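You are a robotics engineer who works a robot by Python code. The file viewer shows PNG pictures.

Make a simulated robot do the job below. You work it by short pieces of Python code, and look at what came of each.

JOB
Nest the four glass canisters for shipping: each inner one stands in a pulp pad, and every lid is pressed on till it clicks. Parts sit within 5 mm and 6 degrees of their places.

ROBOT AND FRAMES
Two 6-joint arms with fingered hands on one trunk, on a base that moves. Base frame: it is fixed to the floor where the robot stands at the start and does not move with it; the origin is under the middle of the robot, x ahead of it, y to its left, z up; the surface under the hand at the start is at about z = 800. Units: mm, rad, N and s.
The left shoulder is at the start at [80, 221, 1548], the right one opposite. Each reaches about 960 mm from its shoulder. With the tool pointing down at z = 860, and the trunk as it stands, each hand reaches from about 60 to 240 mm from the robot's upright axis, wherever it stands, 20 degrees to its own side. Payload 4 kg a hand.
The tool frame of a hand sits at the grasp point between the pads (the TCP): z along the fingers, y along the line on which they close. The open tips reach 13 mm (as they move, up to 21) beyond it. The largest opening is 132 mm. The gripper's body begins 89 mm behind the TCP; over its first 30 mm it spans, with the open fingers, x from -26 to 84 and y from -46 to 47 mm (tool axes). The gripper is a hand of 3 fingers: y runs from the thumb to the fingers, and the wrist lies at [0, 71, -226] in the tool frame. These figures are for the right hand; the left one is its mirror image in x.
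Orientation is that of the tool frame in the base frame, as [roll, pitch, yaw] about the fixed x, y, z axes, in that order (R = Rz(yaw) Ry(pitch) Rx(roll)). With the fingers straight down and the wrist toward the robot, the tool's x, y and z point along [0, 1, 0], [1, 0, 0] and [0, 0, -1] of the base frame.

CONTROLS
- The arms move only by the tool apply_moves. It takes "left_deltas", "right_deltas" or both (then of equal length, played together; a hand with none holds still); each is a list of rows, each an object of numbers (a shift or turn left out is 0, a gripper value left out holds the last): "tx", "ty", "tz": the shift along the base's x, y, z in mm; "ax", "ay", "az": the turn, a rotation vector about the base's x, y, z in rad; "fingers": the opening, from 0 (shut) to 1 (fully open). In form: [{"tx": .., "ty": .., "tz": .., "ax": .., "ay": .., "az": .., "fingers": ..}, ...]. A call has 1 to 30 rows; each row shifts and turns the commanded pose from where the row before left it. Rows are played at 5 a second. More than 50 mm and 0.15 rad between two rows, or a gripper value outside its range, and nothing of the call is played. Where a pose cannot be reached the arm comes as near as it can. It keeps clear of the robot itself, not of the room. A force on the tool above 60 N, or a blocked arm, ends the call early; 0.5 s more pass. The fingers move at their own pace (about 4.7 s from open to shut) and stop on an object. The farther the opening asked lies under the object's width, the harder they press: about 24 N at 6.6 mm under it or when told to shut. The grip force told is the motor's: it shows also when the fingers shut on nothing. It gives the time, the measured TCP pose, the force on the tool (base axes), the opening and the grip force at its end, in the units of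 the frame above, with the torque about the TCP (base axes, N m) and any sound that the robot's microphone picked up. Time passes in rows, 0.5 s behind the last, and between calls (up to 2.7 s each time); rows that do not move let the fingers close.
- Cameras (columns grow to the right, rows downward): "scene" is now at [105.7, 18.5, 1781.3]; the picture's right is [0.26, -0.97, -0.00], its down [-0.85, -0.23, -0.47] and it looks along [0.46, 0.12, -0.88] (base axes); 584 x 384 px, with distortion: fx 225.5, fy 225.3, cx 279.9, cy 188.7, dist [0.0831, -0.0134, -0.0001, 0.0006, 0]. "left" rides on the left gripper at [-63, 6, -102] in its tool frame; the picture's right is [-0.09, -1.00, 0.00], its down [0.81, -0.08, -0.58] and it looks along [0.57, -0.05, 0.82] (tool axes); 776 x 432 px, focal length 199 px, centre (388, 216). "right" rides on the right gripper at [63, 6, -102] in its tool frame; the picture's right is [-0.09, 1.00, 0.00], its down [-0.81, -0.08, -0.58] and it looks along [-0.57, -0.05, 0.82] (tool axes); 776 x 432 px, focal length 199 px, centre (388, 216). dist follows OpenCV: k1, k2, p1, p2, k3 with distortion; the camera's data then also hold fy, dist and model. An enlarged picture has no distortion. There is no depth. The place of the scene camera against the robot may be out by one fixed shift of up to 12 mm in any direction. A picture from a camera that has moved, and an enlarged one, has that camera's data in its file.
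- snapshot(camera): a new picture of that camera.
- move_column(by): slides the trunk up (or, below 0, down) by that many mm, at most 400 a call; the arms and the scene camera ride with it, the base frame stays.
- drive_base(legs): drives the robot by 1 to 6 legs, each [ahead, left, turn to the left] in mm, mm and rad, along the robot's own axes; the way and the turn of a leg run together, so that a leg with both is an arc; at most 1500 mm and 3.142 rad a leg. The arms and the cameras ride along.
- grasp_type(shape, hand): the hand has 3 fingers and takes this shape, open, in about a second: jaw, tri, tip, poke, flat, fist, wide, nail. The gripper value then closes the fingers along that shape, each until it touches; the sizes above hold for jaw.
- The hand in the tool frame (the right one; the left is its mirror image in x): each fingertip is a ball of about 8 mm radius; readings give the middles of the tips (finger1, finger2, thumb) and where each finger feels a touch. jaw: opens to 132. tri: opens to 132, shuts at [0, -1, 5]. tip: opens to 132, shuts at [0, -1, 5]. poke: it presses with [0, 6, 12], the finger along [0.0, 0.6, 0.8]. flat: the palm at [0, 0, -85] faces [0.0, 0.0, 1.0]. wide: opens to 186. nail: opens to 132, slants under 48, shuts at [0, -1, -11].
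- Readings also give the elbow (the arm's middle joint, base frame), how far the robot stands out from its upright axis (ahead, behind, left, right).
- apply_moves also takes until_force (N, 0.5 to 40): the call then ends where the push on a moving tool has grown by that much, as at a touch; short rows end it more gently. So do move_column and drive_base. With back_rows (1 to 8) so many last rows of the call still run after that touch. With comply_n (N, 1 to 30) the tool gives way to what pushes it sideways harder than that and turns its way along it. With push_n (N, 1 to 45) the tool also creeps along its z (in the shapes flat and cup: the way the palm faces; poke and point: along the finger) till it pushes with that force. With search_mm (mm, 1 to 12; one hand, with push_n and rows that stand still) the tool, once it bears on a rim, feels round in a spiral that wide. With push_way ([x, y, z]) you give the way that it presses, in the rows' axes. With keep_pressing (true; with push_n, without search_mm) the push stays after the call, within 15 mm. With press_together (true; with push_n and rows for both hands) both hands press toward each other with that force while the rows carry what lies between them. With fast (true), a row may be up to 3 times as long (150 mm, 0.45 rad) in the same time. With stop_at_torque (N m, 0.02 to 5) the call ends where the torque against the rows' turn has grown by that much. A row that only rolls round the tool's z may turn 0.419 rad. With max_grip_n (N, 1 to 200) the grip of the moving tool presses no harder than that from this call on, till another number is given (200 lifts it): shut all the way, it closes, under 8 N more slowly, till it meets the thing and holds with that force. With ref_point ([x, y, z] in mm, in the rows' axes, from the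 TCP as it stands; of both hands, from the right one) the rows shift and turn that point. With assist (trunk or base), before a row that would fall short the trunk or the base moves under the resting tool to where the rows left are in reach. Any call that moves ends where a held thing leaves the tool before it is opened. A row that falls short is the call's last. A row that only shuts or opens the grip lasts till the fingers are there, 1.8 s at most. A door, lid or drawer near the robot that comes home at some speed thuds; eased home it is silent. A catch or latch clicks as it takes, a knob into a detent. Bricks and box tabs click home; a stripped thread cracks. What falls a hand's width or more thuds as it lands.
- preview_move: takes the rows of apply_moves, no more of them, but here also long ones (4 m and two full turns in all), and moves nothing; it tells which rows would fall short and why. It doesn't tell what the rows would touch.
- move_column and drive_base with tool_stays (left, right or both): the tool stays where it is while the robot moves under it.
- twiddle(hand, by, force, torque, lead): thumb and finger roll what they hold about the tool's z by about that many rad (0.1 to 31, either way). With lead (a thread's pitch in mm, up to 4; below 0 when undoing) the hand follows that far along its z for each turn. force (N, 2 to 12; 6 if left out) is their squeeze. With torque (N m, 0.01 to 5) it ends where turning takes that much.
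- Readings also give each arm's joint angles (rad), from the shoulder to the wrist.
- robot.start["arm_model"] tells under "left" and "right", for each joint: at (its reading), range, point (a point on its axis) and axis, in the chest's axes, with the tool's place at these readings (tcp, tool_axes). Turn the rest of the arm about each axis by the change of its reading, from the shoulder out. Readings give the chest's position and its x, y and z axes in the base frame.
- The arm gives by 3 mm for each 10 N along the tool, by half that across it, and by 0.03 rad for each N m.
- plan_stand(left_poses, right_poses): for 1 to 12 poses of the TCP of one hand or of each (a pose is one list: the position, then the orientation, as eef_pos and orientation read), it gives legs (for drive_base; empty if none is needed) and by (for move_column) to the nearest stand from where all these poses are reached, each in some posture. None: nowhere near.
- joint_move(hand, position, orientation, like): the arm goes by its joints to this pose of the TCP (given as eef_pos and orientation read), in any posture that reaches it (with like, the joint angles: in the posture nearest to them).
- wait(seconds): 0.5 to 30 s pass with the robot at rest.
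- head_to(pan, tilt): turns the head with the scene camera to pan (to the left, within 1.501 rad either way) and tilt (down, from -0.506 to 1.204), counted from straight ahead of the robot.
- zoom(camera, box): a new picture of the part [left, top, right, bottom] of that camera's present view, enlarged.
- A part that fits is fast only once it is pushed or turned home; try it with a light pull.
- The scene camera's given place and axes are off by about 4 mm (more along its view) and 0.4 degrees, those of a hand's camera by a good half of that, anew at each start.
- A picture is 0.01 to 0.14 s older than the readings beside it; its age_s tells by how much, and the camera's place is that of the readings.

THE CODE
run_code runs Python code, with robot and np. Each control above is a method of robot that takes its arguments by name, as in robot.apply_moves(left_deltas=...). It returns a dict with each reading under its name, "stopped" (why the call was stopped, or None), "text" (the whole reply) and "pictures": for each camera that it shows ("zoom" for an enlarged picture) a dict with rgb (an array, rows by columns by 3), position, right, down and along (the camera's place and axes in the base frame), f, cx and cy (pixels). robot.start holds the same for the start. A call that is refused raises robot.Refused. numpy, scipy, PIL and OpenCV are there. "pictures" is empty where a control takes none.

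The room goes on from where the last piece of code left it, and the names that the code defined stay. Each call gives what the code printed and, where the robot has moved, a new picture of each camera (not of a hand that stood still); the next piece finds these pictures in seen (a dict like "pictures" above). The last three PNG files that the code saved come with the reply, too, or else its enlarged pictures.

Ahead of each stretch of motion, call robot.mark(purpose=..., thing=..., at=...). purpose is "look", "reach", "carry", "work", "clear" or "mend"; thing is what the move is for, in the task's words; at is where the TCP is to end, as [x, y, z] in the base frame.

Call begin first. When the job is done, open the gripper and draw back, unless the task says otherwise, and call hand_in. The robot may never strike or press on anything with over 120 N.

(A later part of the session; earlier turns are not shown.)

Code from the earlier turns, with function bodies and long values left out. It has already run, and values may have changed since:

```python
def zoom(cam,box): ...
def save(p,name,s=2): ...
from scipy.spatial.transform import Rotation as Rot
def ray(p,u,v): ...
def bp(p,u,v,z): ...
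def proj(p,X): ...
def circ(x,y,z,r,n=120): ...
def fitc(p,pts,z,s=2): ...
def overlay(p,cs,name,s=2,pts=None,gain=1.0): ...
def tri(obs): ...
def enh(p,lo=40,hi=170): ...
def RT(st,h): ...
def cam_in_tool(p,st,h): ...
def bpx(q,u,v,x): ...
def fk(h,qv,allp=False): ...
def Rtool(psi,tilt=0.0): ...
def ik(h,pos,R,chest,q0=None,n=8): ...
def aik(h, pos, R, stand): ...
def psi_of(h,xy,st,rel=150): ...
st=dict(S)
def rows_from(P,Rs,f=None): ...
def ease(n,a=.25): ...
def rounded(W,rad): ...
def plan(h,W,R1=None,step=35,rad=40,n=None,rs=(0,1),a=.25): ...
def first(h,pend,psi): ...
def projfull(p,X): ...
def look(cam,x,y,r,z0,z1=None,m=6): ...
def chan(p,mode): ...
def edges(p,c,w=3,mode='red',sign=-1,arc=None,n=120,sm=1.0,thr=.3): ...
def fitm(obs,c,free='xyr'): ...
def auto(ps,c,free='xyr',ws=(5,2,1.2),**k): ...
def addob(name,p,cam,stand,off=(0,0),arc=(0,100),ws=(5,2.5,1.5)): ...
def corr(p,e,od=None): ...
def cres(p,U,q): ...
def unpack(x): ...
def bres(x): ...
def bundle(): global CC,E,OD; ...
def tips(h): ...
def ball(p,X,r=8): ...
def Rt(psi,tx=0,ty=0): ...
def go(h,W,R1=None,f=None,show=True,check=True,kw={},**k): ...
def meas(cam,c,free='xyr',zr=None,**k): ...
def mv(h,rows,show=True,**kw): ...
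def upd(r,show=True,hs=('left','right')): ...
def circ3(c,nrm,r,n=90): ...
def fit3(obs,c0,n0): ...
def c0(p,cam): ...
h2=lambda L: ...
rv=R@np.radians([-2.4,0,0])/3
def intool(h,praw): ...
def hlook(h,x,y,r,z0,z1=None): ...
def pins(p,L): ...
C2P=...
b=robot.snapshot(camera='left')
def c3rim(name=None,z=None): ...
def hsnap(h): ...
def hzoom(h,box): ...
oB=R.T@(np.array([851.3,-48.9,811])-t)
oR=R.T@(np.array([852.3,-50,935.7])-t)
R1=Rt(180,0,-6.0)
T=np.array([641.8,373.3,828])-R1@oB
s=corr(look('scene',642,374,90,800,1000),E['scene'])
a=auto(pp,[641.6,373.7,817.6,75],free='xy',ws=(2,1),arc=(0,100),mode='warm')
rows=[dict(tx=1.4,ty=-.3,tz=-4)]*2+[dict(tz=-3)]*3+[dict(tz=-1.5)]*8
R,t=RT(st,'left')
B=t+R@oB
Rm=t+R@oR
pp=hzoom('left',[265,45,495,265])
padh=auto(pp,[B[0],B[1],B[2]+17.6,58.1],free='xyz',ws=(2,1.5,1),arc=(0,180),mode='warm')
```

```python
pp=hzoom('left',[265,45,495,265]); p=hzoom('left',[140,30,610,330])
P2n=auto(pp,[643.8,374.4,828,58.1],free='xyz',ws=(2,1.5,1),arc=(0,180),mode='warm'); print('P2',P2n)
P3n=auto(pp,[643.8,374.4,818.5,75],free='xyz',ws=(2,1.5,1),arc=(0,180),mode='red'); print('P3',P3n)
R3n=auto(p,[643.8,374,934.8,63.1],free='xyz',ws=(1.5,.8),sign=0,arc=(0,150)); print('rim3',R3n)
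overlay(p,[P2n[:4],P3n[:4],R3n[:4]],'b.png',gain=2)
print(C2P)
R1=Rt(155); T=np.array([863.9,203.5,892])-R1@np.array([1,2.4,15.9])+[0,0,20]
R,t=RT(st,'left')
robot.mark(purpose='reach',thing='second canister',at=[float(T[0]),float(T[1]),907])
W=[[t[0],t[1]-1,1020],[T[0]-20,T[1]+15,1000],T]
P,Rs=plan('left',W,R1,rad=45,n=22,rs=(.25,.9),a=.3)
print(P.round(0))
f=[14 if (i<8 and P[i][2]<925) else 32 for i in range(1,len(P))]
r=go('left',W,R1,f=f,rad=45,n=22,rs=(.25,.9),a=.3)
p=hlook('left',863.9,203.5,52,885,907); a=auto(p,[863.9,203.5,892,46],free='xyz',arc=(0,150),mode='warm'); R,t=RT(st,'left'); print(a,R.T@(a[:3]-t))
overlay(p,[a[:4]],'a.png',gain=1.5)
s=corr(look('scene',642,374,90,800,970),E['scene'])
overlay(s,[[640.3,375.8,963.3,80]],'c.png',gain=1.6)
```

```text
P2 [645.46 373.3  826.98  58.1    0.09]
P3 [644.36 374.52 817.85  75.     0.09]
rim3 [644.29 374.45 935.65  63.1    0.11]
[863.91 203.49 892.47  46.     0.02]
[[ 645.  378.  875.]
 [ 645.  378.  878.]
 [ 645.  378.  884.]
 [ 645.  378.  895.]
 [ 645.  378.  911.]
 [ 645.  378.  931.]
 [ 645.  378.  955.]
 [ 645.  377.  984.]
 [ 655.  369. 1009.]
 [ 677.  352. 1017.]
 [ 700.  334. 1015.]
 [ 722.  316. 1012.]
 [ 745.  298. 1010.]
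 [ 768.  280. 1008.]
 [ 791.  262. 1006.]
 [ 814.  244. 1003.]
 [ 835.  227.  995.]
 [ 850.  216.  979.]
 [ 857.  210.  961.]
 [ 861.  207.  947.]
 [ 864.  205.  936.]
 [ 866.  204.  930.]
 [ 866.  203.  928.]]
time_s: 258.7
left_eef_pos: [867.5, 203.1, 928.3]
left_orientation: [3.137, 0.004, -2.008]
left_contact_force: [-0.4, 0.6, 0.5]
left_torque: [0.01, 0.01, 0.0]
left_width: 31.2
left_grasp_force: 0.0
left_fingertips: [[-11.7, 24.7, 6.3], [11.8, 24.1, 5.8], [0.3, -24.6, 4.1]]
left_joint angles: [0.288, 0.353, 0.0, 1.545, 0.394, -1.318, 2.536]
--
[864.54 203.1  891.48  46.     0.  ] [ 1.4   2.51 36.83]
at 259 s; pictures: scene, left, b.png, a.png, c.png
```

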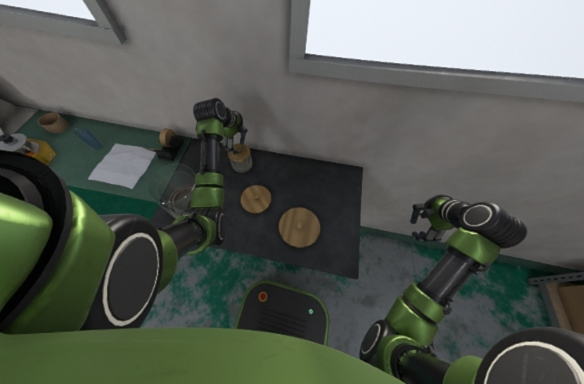

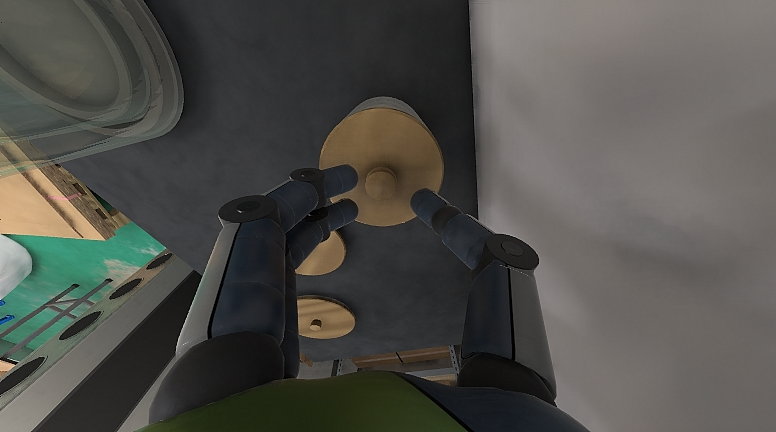

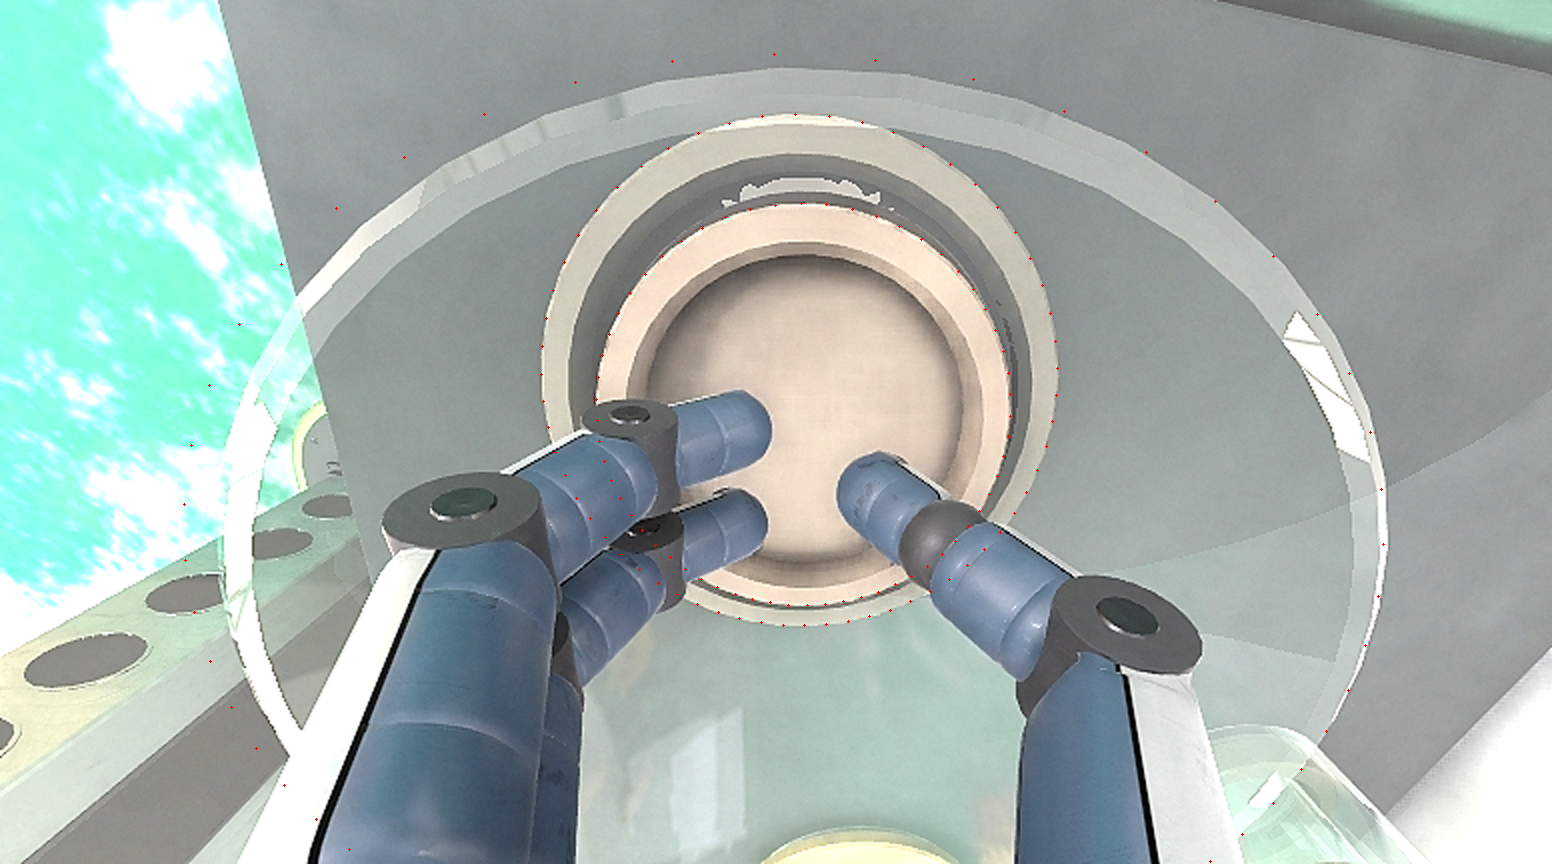

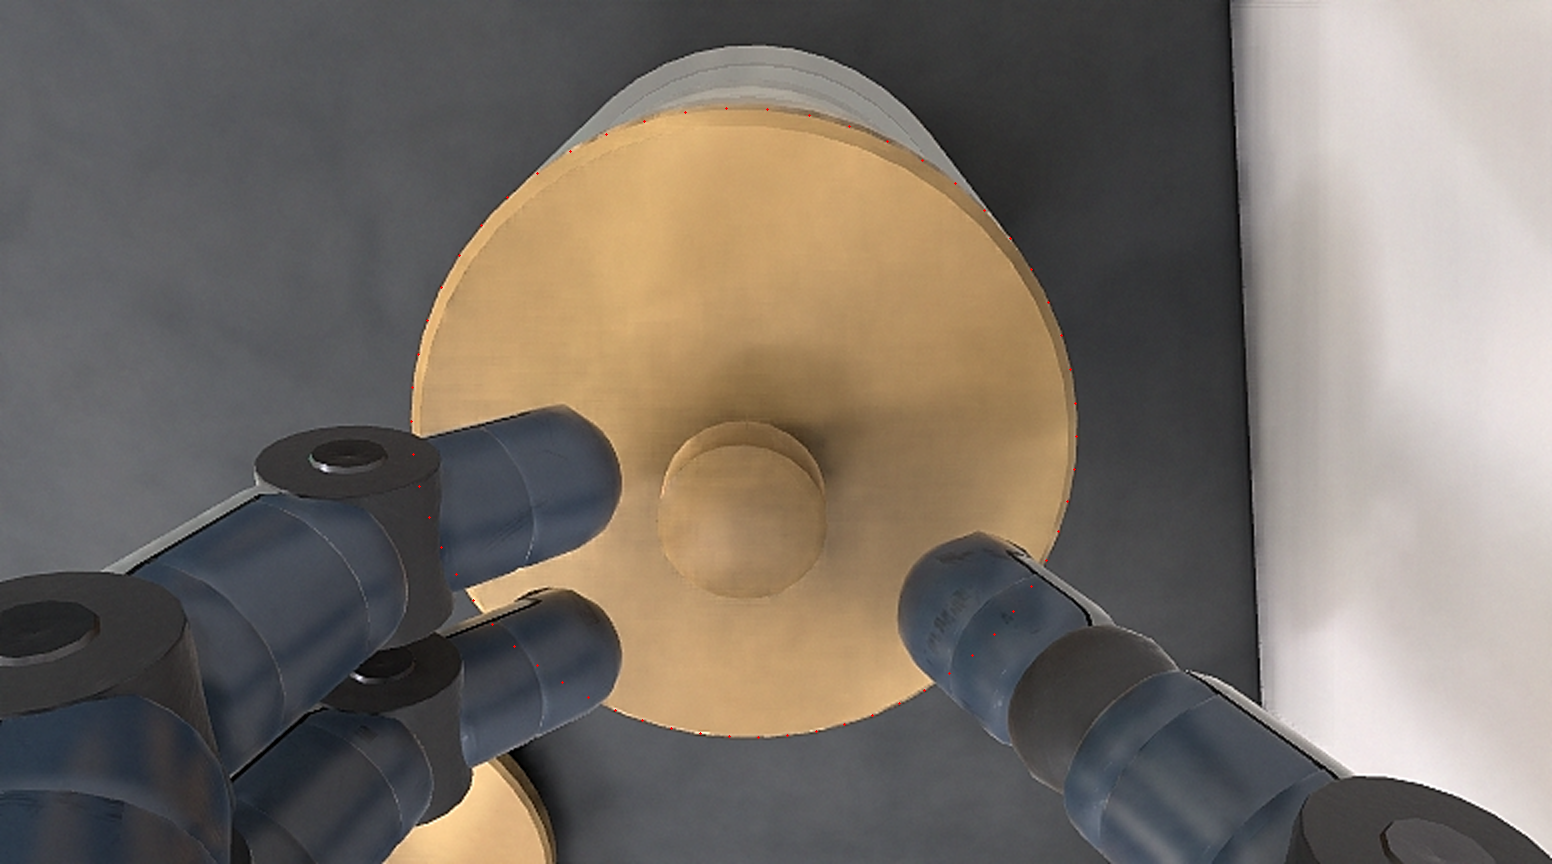

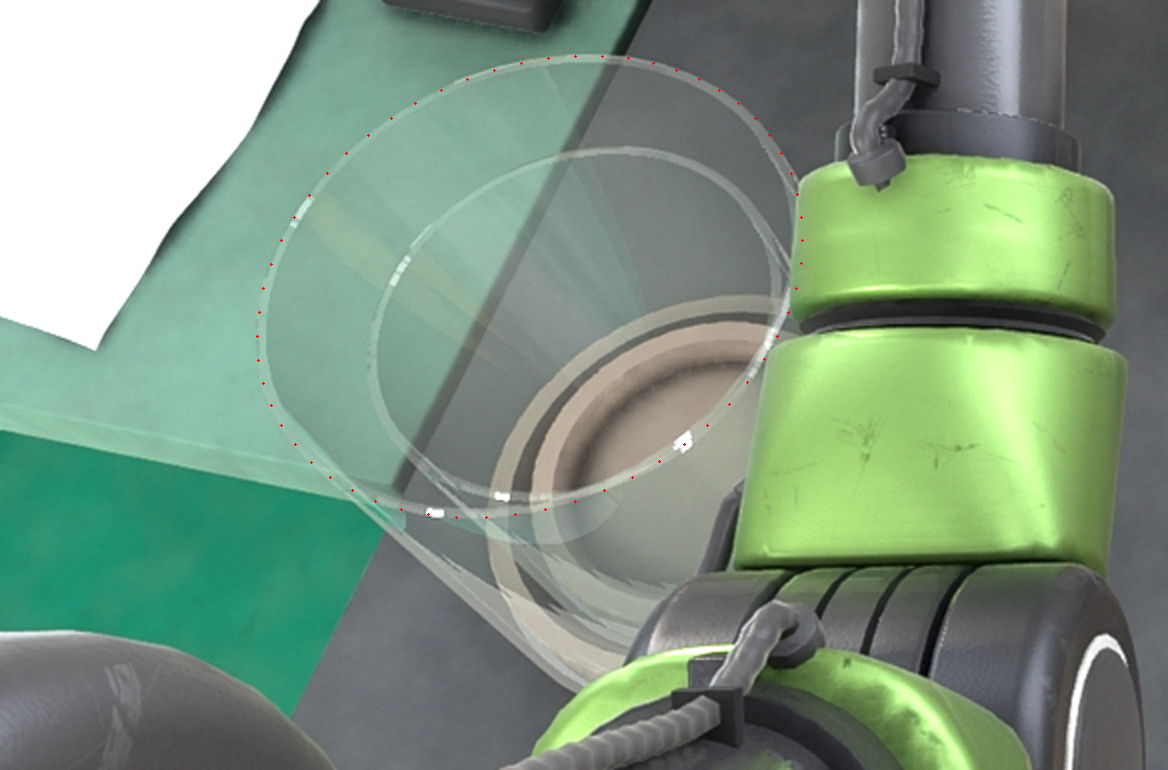

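```python
R,t=RT(st,'left'); o=R.T@(a[:3]-t); d=R@(o-np.array([1,2.4,15.9])); print(d)
rows=[dict(tx=d[0]/3,ty=d[1]/3,tz=-5)]*3+[dict(tz=(d[2]+15)/3)]*3
r=mv('left',rows,until_force=2.5)
p=hlook('left',863.9,203.5,52,885,907); a=auto(p,a[:4],free='xyz',arc=(0,150),mode='warm'); R,t=RT(st,'left'); o=R.T@(a[:3]-t); print(a,o)
if abs(o[0]-1)<1.2 and abs(o[2]-15.9)<1.3:
    r=mv('left',[dict(fingers=0),{},{},{}],max_grip_n=22)
    p=hlook('left',863.9,203.5,52,885,907); a=auto(p,a[:4],free='xyz',arc=(0,150),mode='warm'); R,t=RT(st,'left'); o=R.T@(a[:3]-t); print(a,o)
overlay(p,[a[:4]],'a.png',gain=1.5)
```

```text
[ -0.32  -0.2  -20.93]
time_s: 260.2
left_eef_pos: [865.6, 204.4, 907.0]
left_orientation: [3.137, 0.004, -2.008]
left_contact_force: [-0.7, -0.1, 0.0]
left_torque: [0.04, 0.03, -0.02]
left_width: 31.5
left_grasp_force: 0.0
left_fingertips: [[-11.7, 24.7, 6.3], [12.5, 23.8, 4.8], [0.3, -24.6, 4.1]]
left_touch: [[-9.5, 23.2, 15.1], [11.8, 23.2, 14.9], -]
left_joint angles: [0.286, 0.34, 0.0, 1.503, 0.4, -1.269, 2.515]
--
[862.78 205.12 890.22  46.     0.01] [ 0.61  2.78 16.79]
time_s: 262.0
left_eef_pos: [866.6, 203.6, 905.7]
left_orientation: [3.135, 0.002, -2.007]
left_contact_force: [-1.1, 0.6, 0.6]
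left_mean force: [-0.85, 0.36, 1.37]
left_torque: [0.05, 0.11, 0.06]
left_width: 13.9
left_grasp_force: 21.9
left_fingertips: [[-11.7, 14.8, 4.5], [12.4, 12.8, 5.4], [-0.3, -13.8, 2.8]]
left_touch: [[-9.1, 11.1, 6.8], [6.6, 10.0, 4.6], [-0.1, -7.9, 3.2]]
left_joint angles: [0.284, 0.34, 0.0, 1.501, 0.394, -1.267, 2.517]
--
[863.96 204.28 889.8   46.     0.01] [ 0.53  2.57 15.91]
at 262 s; pictures: scene, left, a.png
```

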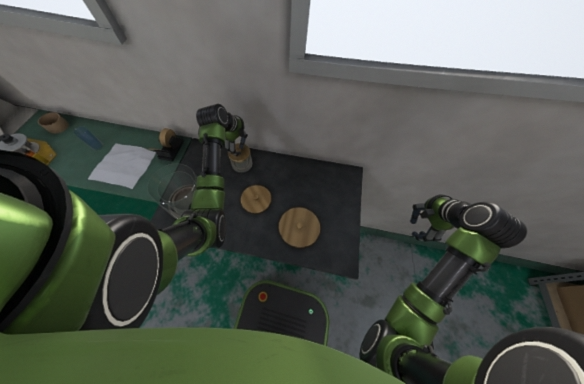

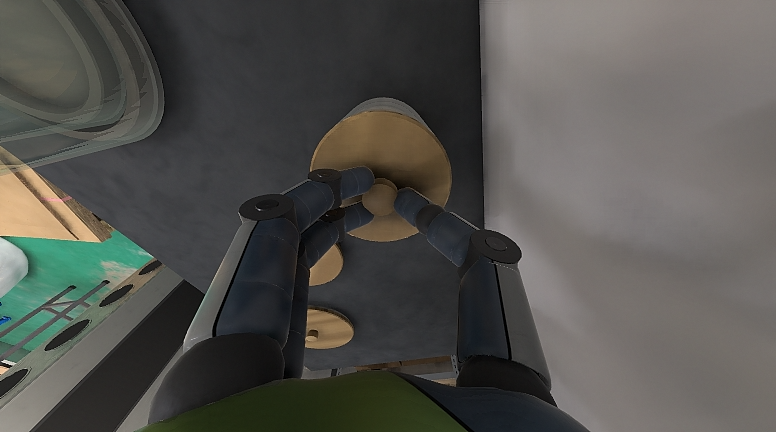

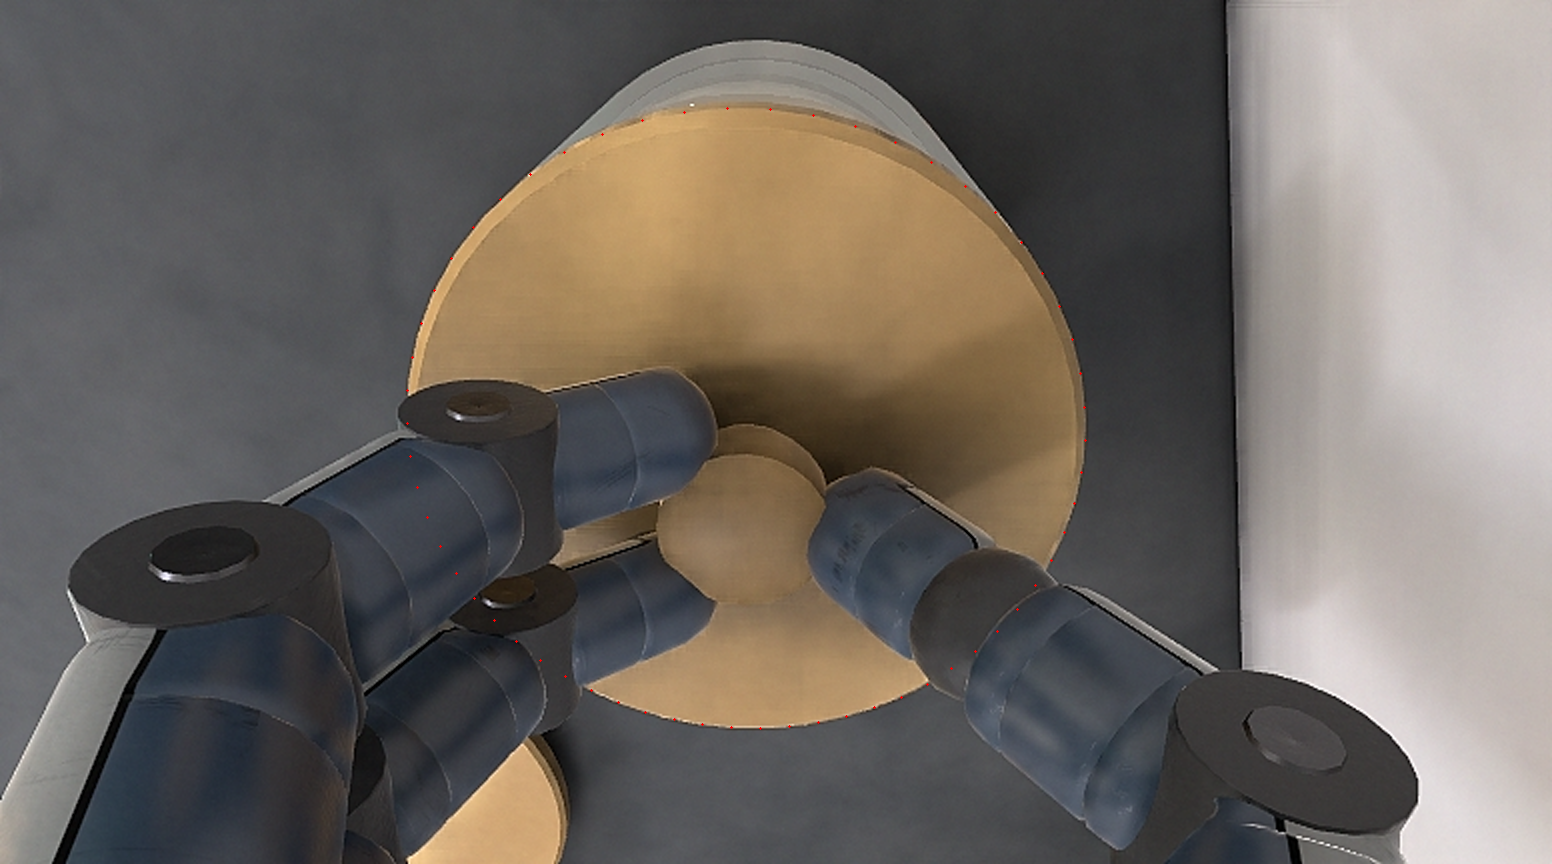

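```python
R1=Rt(180); T=np.array([644.5,373.5,0])-R1@np.array([o[0],o[1],0]); T[2]=1092
robot.mark(purpose='carry',thing='second canister',at=[float(T[0]),float(T[1]),925])
r=mv('left',[dict(tz=1),dict(tz=1.5),dict(tz=2),dict(tz=3),dict(tz=4)])
p=hlook('left',863.9,203.5,52,895,917); R,t=RT(st,'left'); a=auto(p,np.r_[t+R@o,46],free='xyz',arc=(0,150),mode='warm'); o2=R.T@(a[:3]-t); print(a,o2)
if st['left_contact_force'][2]<-3 and np.linalg.norm(o2-o)<1.5:
    r=go('left',[[t[0]-12,t[1]+8,1030],[765,285,1096],T],R1,rad=60,n=28,rs=(.15,.95),a=.3)
    R,t=RT(st,'left'); p=hzoom('left',[255,45,505,285]); a=auto(p,np.r_[t+R@o2,46],free='xyz',arc=(0,150),mode='warm'); o2=R.T@(a[:3]-t); print(a,o2)
overlay(p,[a[:4],[a[0],a[1],a[2]-91,46.2],[642.85,374,965.9,80],[644.8,373.8,934.6,63.1]],'a.png',gain=2)
s=corr(look('scene',642,374,90,800,1090),E['scene'])
overlay(s,[[640.3,375.8,963.3,80],[a[0]-2.5,a[1]+2,a[2]-93,46.2]],'c.png',gain=1.6)
```

```text
time_s: 263.7
left_eef_pos: [867.1, 203.3, 917.2]
left_orientation: [3.14, 0.002, -2.01]
left_contact_force: [0.1, 0.9, -3.8]
left_torque: [0.05, -0.02, -0.01]
left_width: 13.3
left_grasp_force: 21.6
left_fingertips: [[-11.7, 14.8, 4.5], [12.7, 12.4, 5.1], [-0.3, -13.8, 2.8]]
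left_touch: [[-8.9, 11.2, 5.0], [6.5, 10.1, 5.1], [0.2, -8.6, 3.5]]
left_joint angles: [0.284, 0.346, 0.0, 1.524, 0.396, -1.292, 2.527]
--
[865.07 203.94 901.4   46.     0.19] [ 0.32  2.08 15.8 ]
time_s: 270.2
left_eef_pos: [645.5, 374.0, 1093.1]
left_orientation: [3.139, -0.004, -1.575]
left_contact_force: [0.4, 0.4, -4.8]
left_torque: [0.01, 0.0, -0.03]
left_width: 13.4
left_grasp_force: 21.9
left_fingertips: [[-11.7, 14.8, 4.5], [12.7, 12.4, 5.1], [-0.3, -13.8, 2.8]]
left_touch: [[-8.8, 9.7, 5.0], [6.5, 9.9, 5.7], [0.2, -8.0, 3.2]]
left_joint angles: [0.82, 0.23, 0.0, 2.288, 0.468, -1.92, 2.726]
--
[ 643.49  373.81 1077.17   46.      0.11] [ 0.14  1.97 15.94]
at 270 s; pictures: scene, left, a.png, c.png
```

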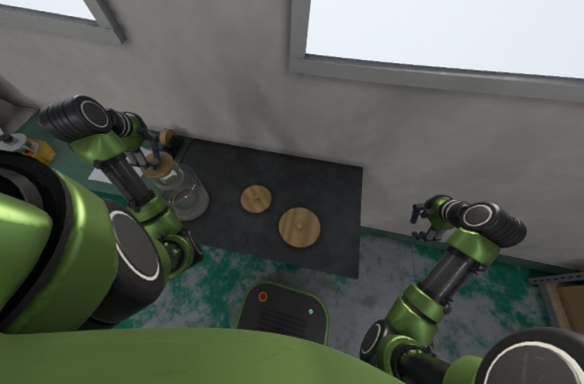

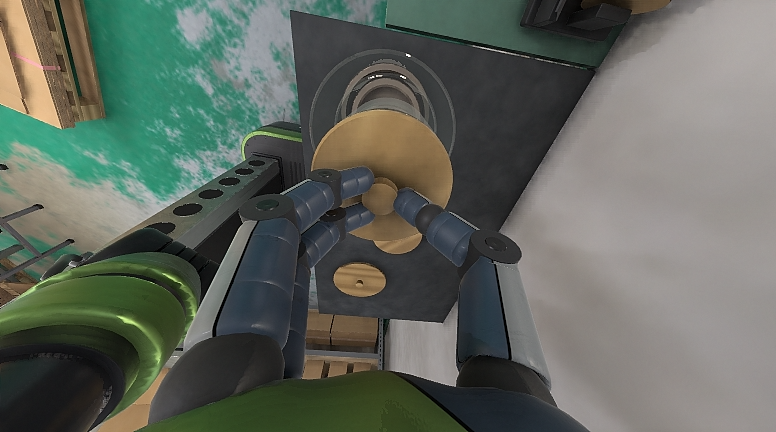

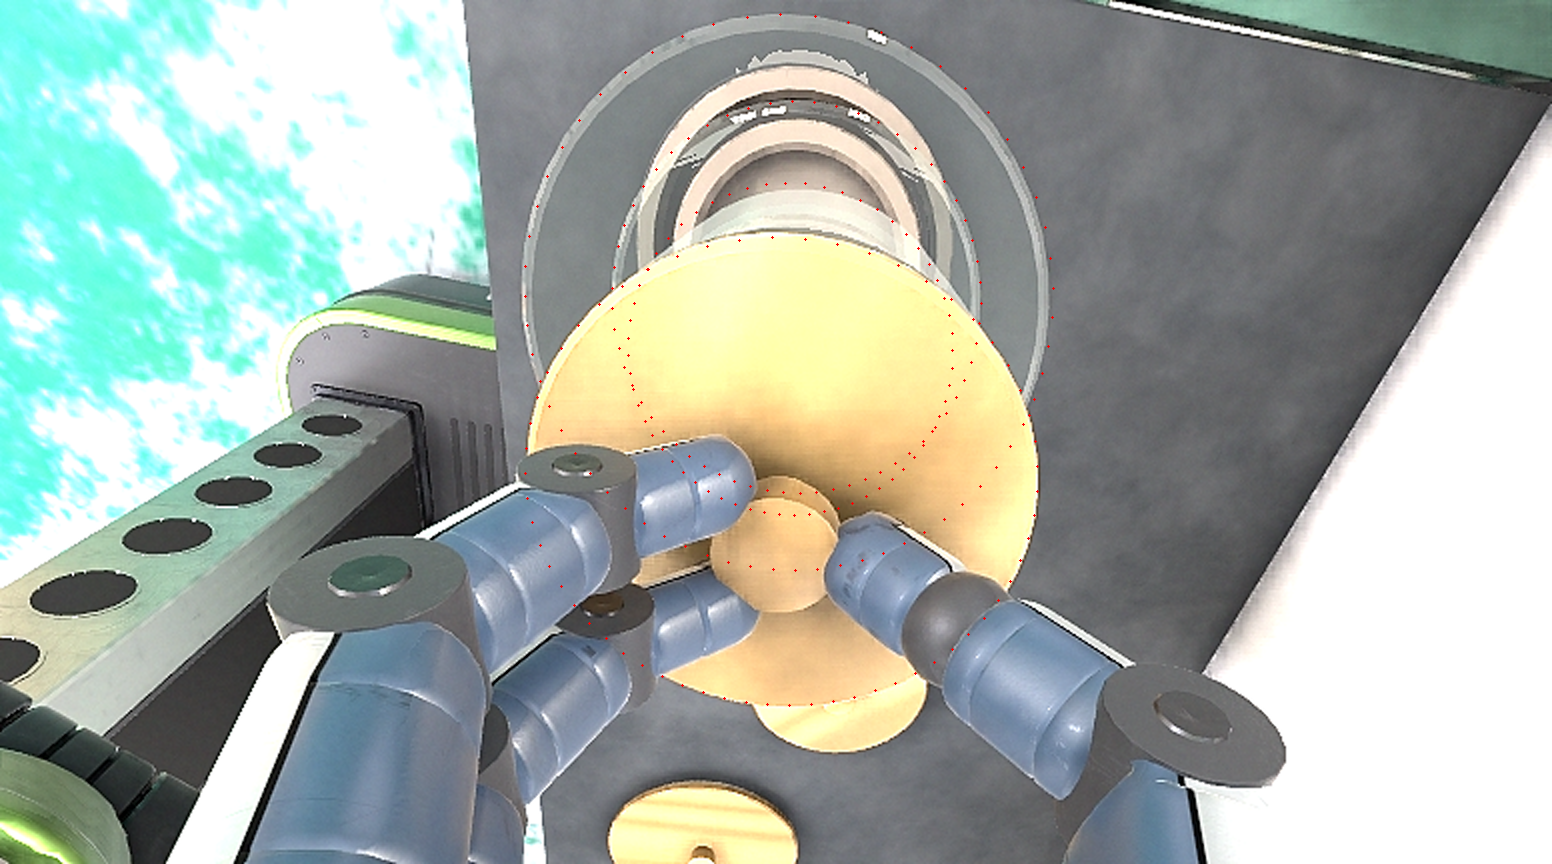

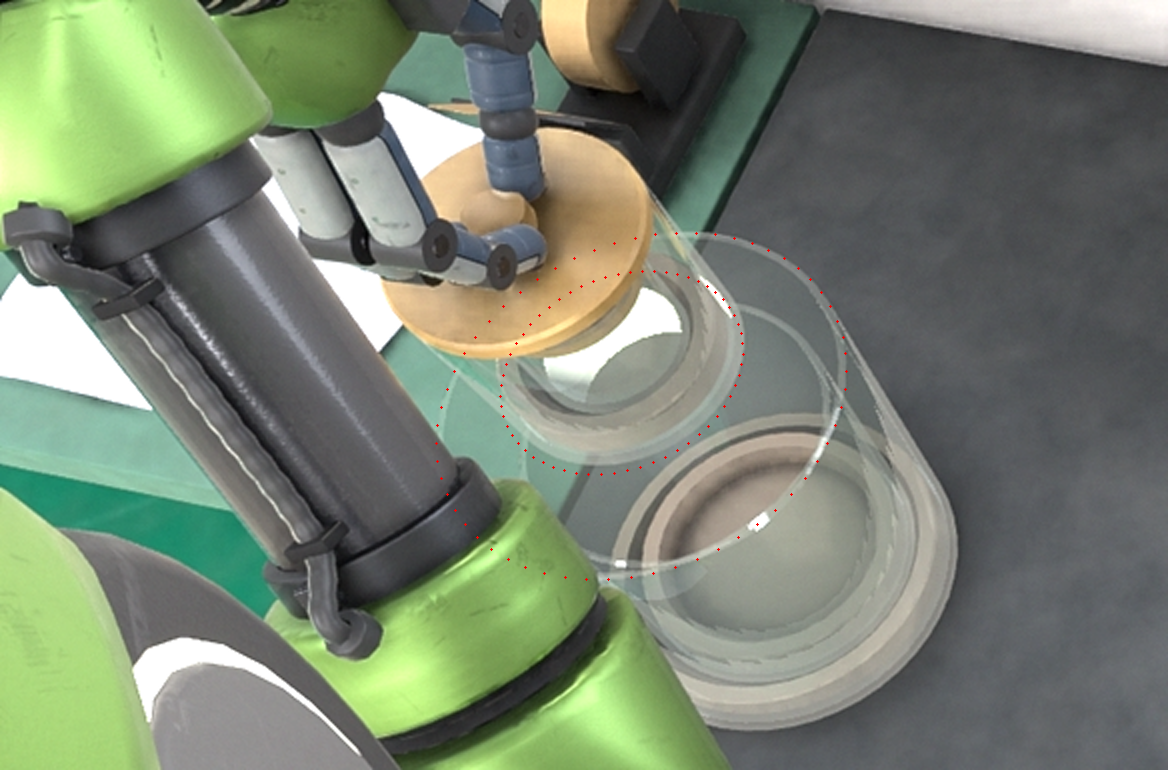

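```python
p=hzoom('left',[305,40,465,135])
c4=auto(p,[642.6,374,965.9,80],free='xy',ws=(1.5,1),arc=(0,110)); print(c4)
overlay(p,[[a[0]+4,a[1]-.5,a[2]-91,46.2],c4[:4],[644.8,373.8,934.6,63.1],[644.8,373.8,934.6,60.4]],'a.png',gain=2)
```

```text
[641.75 373.63 965.9   80.     0.05]
at 270 s; pictures: a.png
```

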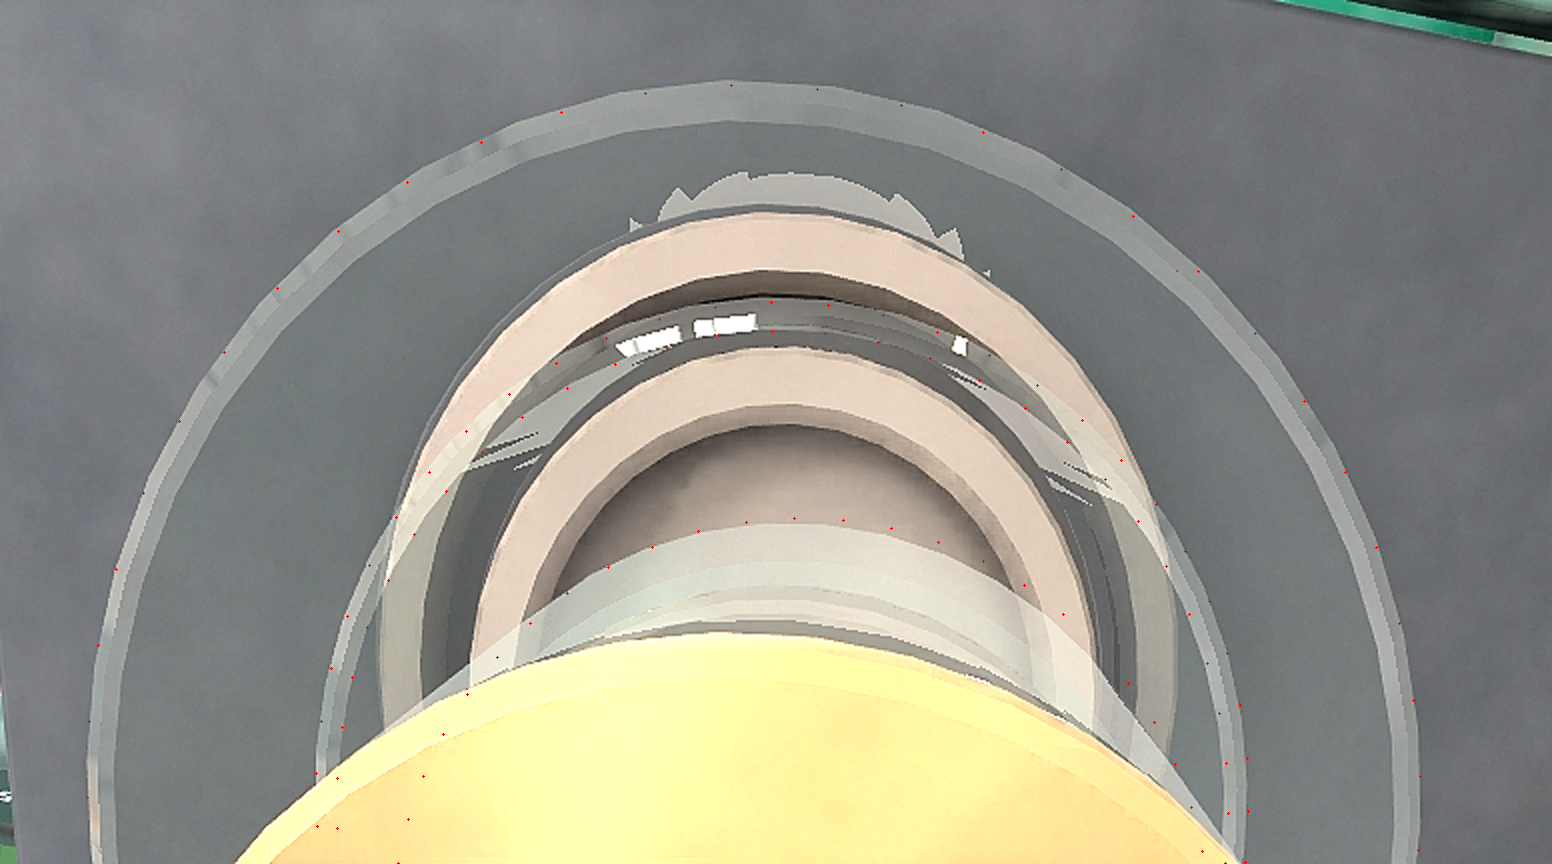

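```python
b=auto(p,[a[0]+3.5,a[1]-.7,a[2]-91,46.2],free='xy',ws=(1.5,1),arc=(0,55),mode='red'); print('bottom',b)
c3=auto(p,[644.6,374,934.6,63.1],free='xy',ws=(1,.8),arc=(55,95)); print('c3',c3)
q2=auto(p,[645,373.5,827,58.1],free='xy',ws=(2,1),arc=(0,70),mode='warm'); print('P2',q2)
q3=auto(p,[644,374,817.8,75],free='xy',ws=(2,1),arc=(0,70),mode='warm'); print('P3',q3)
R,t=RT(st,'left'); oB=R.T@(b[:3]-t); oL=o2.copy()
ax=(a[:3]-b[:3]); ax/=np.linalg.norm(ax); rv=np.cross(ax,[0,0,1]); print(np.degrees(rv))
R1=Rot.from_rotvec(rv).as_matrix()@R
T=np.array([644.5,373.3,835])-R1@oB; print(T)
r=go('left',[T],R1,step=18,rs=(0,.5))
R,t=RT(st,'left'); B=t+R@oB; L=t+R@oL; print(B,L)
p=hzoom('left',[280,50,490,170])
overlay(p,[[*B,46.2],[645,373.5,827,58.1],[645,373.5,827,50.3]],'a.png',gain=2)
```

```text
Traceback (most recent call last):
  File "code97", line 1, in <module>
    b=auto(p,[a[0]+3.5,a[1]-.7,a[2]-91,46.2],free='xy',ws=(1.5,1),arc=(0,55),mode='red'); print('bottom',b)
  File "code17", line 42, in auto
    for w in ws: c,e=fitm([(p,edges(p,c,w=w,**k)) for p in ps],c,free)
                     ~~~~^^^^^^^^^^^^^^^^^^^^^^^^^^^^^^^^^^^^^^^^^^^^^
  File "code17", line 38, in fitm
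    r=least_squares(f,c[idx],loss='soft_l1',f_scale=.3); r=least_squares(f,r.x,loss='cauchy',f_scale=.25); c[idx]=r.x
  File "code17", line 35, in f
    D=p['along']+np.outer((U[:,0]-p['cx'])/p['f'],p['right'])+np.outer((U[:,1]-p['cy'])/p['f'],p['down'])
                           ~^^^^^
IndexError: too many indices for array: array is 1-dimensional, but 2 were indexed
at 270 s; pictures: none, as the robot has not moved
```

```python
b=auto(p,[a[0]+3.5,a[1]-.7,a[2]-91,46.2],free='xy',ws=(1.5,1),arc=(130,180),mode='red'); print('bottom',b)
c3=auto(p,[644.6,374,934.6,63.1],free='xy',ws=(1,.8),arc=(90,125)); print('c3',c3)
q2=auto(p,[645,373.5,827,58.1],free='xy',ws=(2,1),arc=(110,180),mode='warm'); print('P2',q2)
q3=auto(p,[644,374,817.8,75],free='xy',ws=(2,1),arc=(110,180),mode='warm'); print('P3',q3)
assert np.hypot(b[0]-a[0]-3.5,b[1]-a[1]+.7)<1.8
R,t=RT(st,'left'); oB=R.T@(b[:3]-t); oL=o2.copy()
ax=(a[:3]-b[:3]); ax/=np.linalg.norm(ax); rv=np.cross(ax,[0,0,1]); print(np.degrees(rv))
R1=Rot.from_rotvec(rv).as_matrix()@R
T=np.array([644.5,373.3,835])-R1@oB; print(T)
r=go('left',[T],R1,step=18,rs=(0,.5))
R,t=RT(st,'left'); B=t+R@oB; L=t+R@oL; print(B,L)
p=hzoom('left',[280,50,490,170])
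overlay(p,[[*B,46.2],[645,373.5,827,58.1],[645,373.5,827,50.3]],'a.png',gain=2)
```

```text
bottom [646.17 372.73 986.17  46.2    0.01]
c3 [644.53 373.99 934.6   63.1    0.08]
P2 [643.97 373.3  827.    58.1    0.09]
P3 [642.91 374.43 817.8   75.     0.04]
[ 0.68  1.69 -0.  ]
[646.98 373.3  941.91]
time_s: 273.0
left_eef_pos: [647.7, 371.1, 943.0]
left_orientation: [3.109, 0.01, -1.572]
left_contact_force: [0.2, 0.8, -4.6]
left_torque: [0.0, -0.02, 0.0]
left_width: 13.4
left_grasp_force: 21.9
left_fingertips: [[-11.7, 13.8, 5.7], [12.7, 12.4, 5.1], [-0.3, -13.8, 2.8]]
left_touch: [[-9.0, 9.8, 4.8], [7.9, 9.7, 5.1], [-0.9, -8.4, 3.0]]
left_joint angles: [0.794, -0.007, 0.0, 2.063, 0.398, -1.511, 2.536]
--
[645.17 371.33 836.09] [645.21 371.12 927.13]
at 273 s; pictures: scene, left, a.png
```

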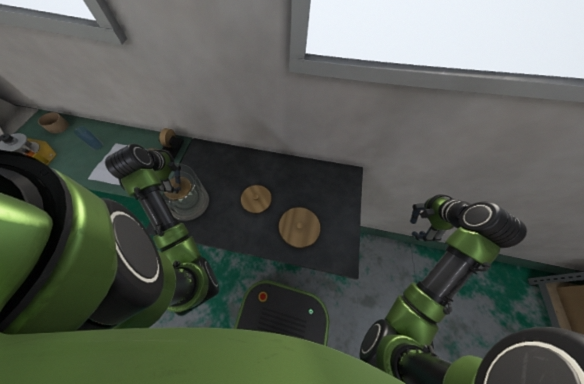

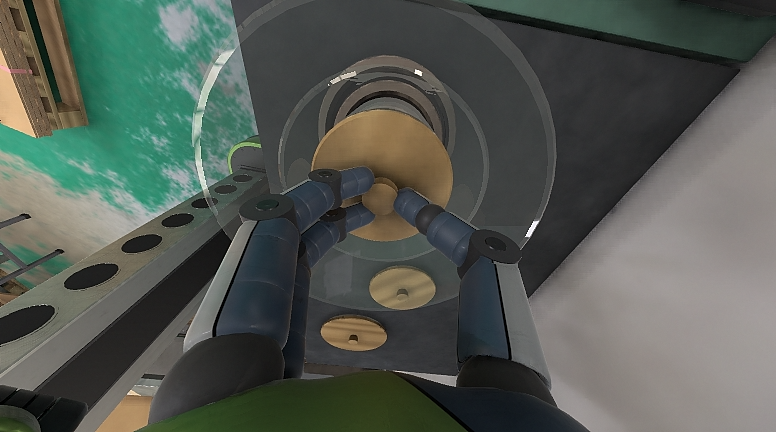

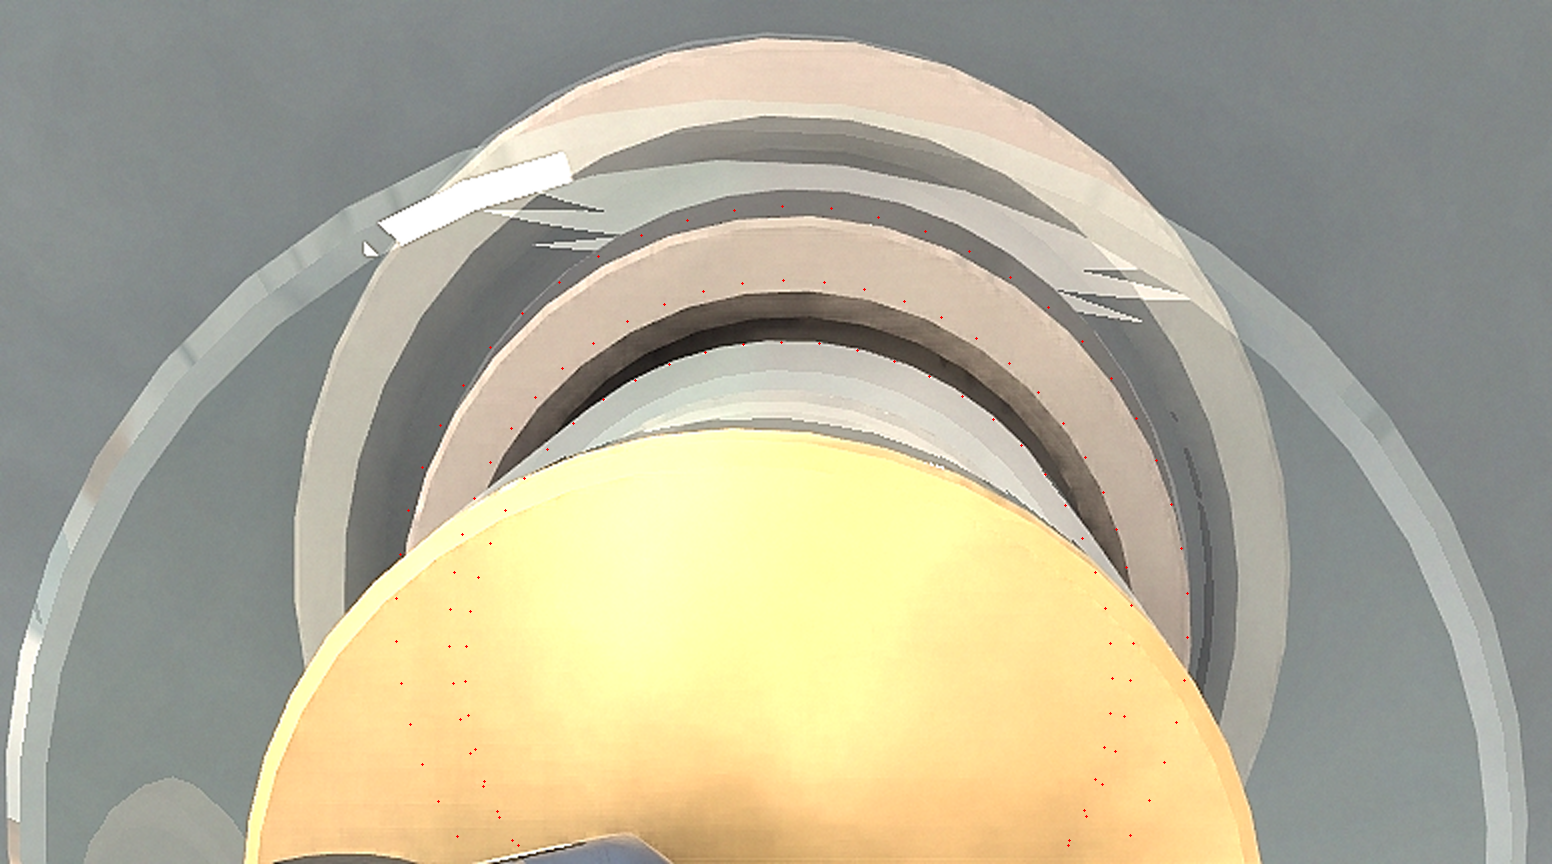

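```python
b=auto(p,[*B,46.2],free='xy',ws=(1.5,1),arc=(130,180),mode='red'); print('bottom',b)
q2=auto(p,[645.5,372.5,827,58.1],free='xy',ws=(2,1),arc=(110,180),mode='warm'); print('P2',q2)
rows=[dict(tx=-.6,ty=.5,tz=-3.5)]*2+[dict(tz=-3)]*2+[dict(tz=-1.5)]*8
r=mv('left',rows,until_force=4.5)
R,t=RT(st,'left'); B=t+R@oB; L=t+R@oL; print(B,L)
p=hzoom('left',[170,0,600,330])
a=auto(p,[*L,46],free='xyz',arc=(0,180),mode='warm'); print('L2',a)
overlay(p,[a[:4],[644.6,374,934.6,63.1],[641.8,373.9,965.9,80]],'a.png',gain=2)
```

```text
bottom [645.21 371.53 836.09  46.2    0.01]
P2 [645.6  372.52 827.    58.1    0.08]
time_s: 275.4
left_eef_pos: [648.1, 373.1, 924.1]
left_orientation: [3.109, 0.01, -1.572]
left_contact_force: [0.2, -0.4, -2.7]
left_torque: [0.0, -0.01, 0.01]
left_width: 13.4
left_grasp_force: 22.1
left_fingertips: [[-11.7, 13.8, 5.7], [12.7, 12.4, 5.1], [-0.3, -13.8, 2.8]]
left_touch: [[-9.7, 9.9, 5.1], [6.6, 8.9, 5.3], [-0.2, -8.8, 3.6]]
left_joint angles: [0.798, -0.021, 0.0, 2.025, 0.401, -1.463, 2.513]
stopped in row 10 (left hand): the force on the tool changed by as much as was asked; the commanded pose now lies on the row's line, as far along as the tool got
--
[645.57 373.33 817.19] [645.61 373.12 908.23]
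L2 [645.4  373.36 908.28  46.     0.1 ]
at 275 s; pictures: scene, left, a.png
```

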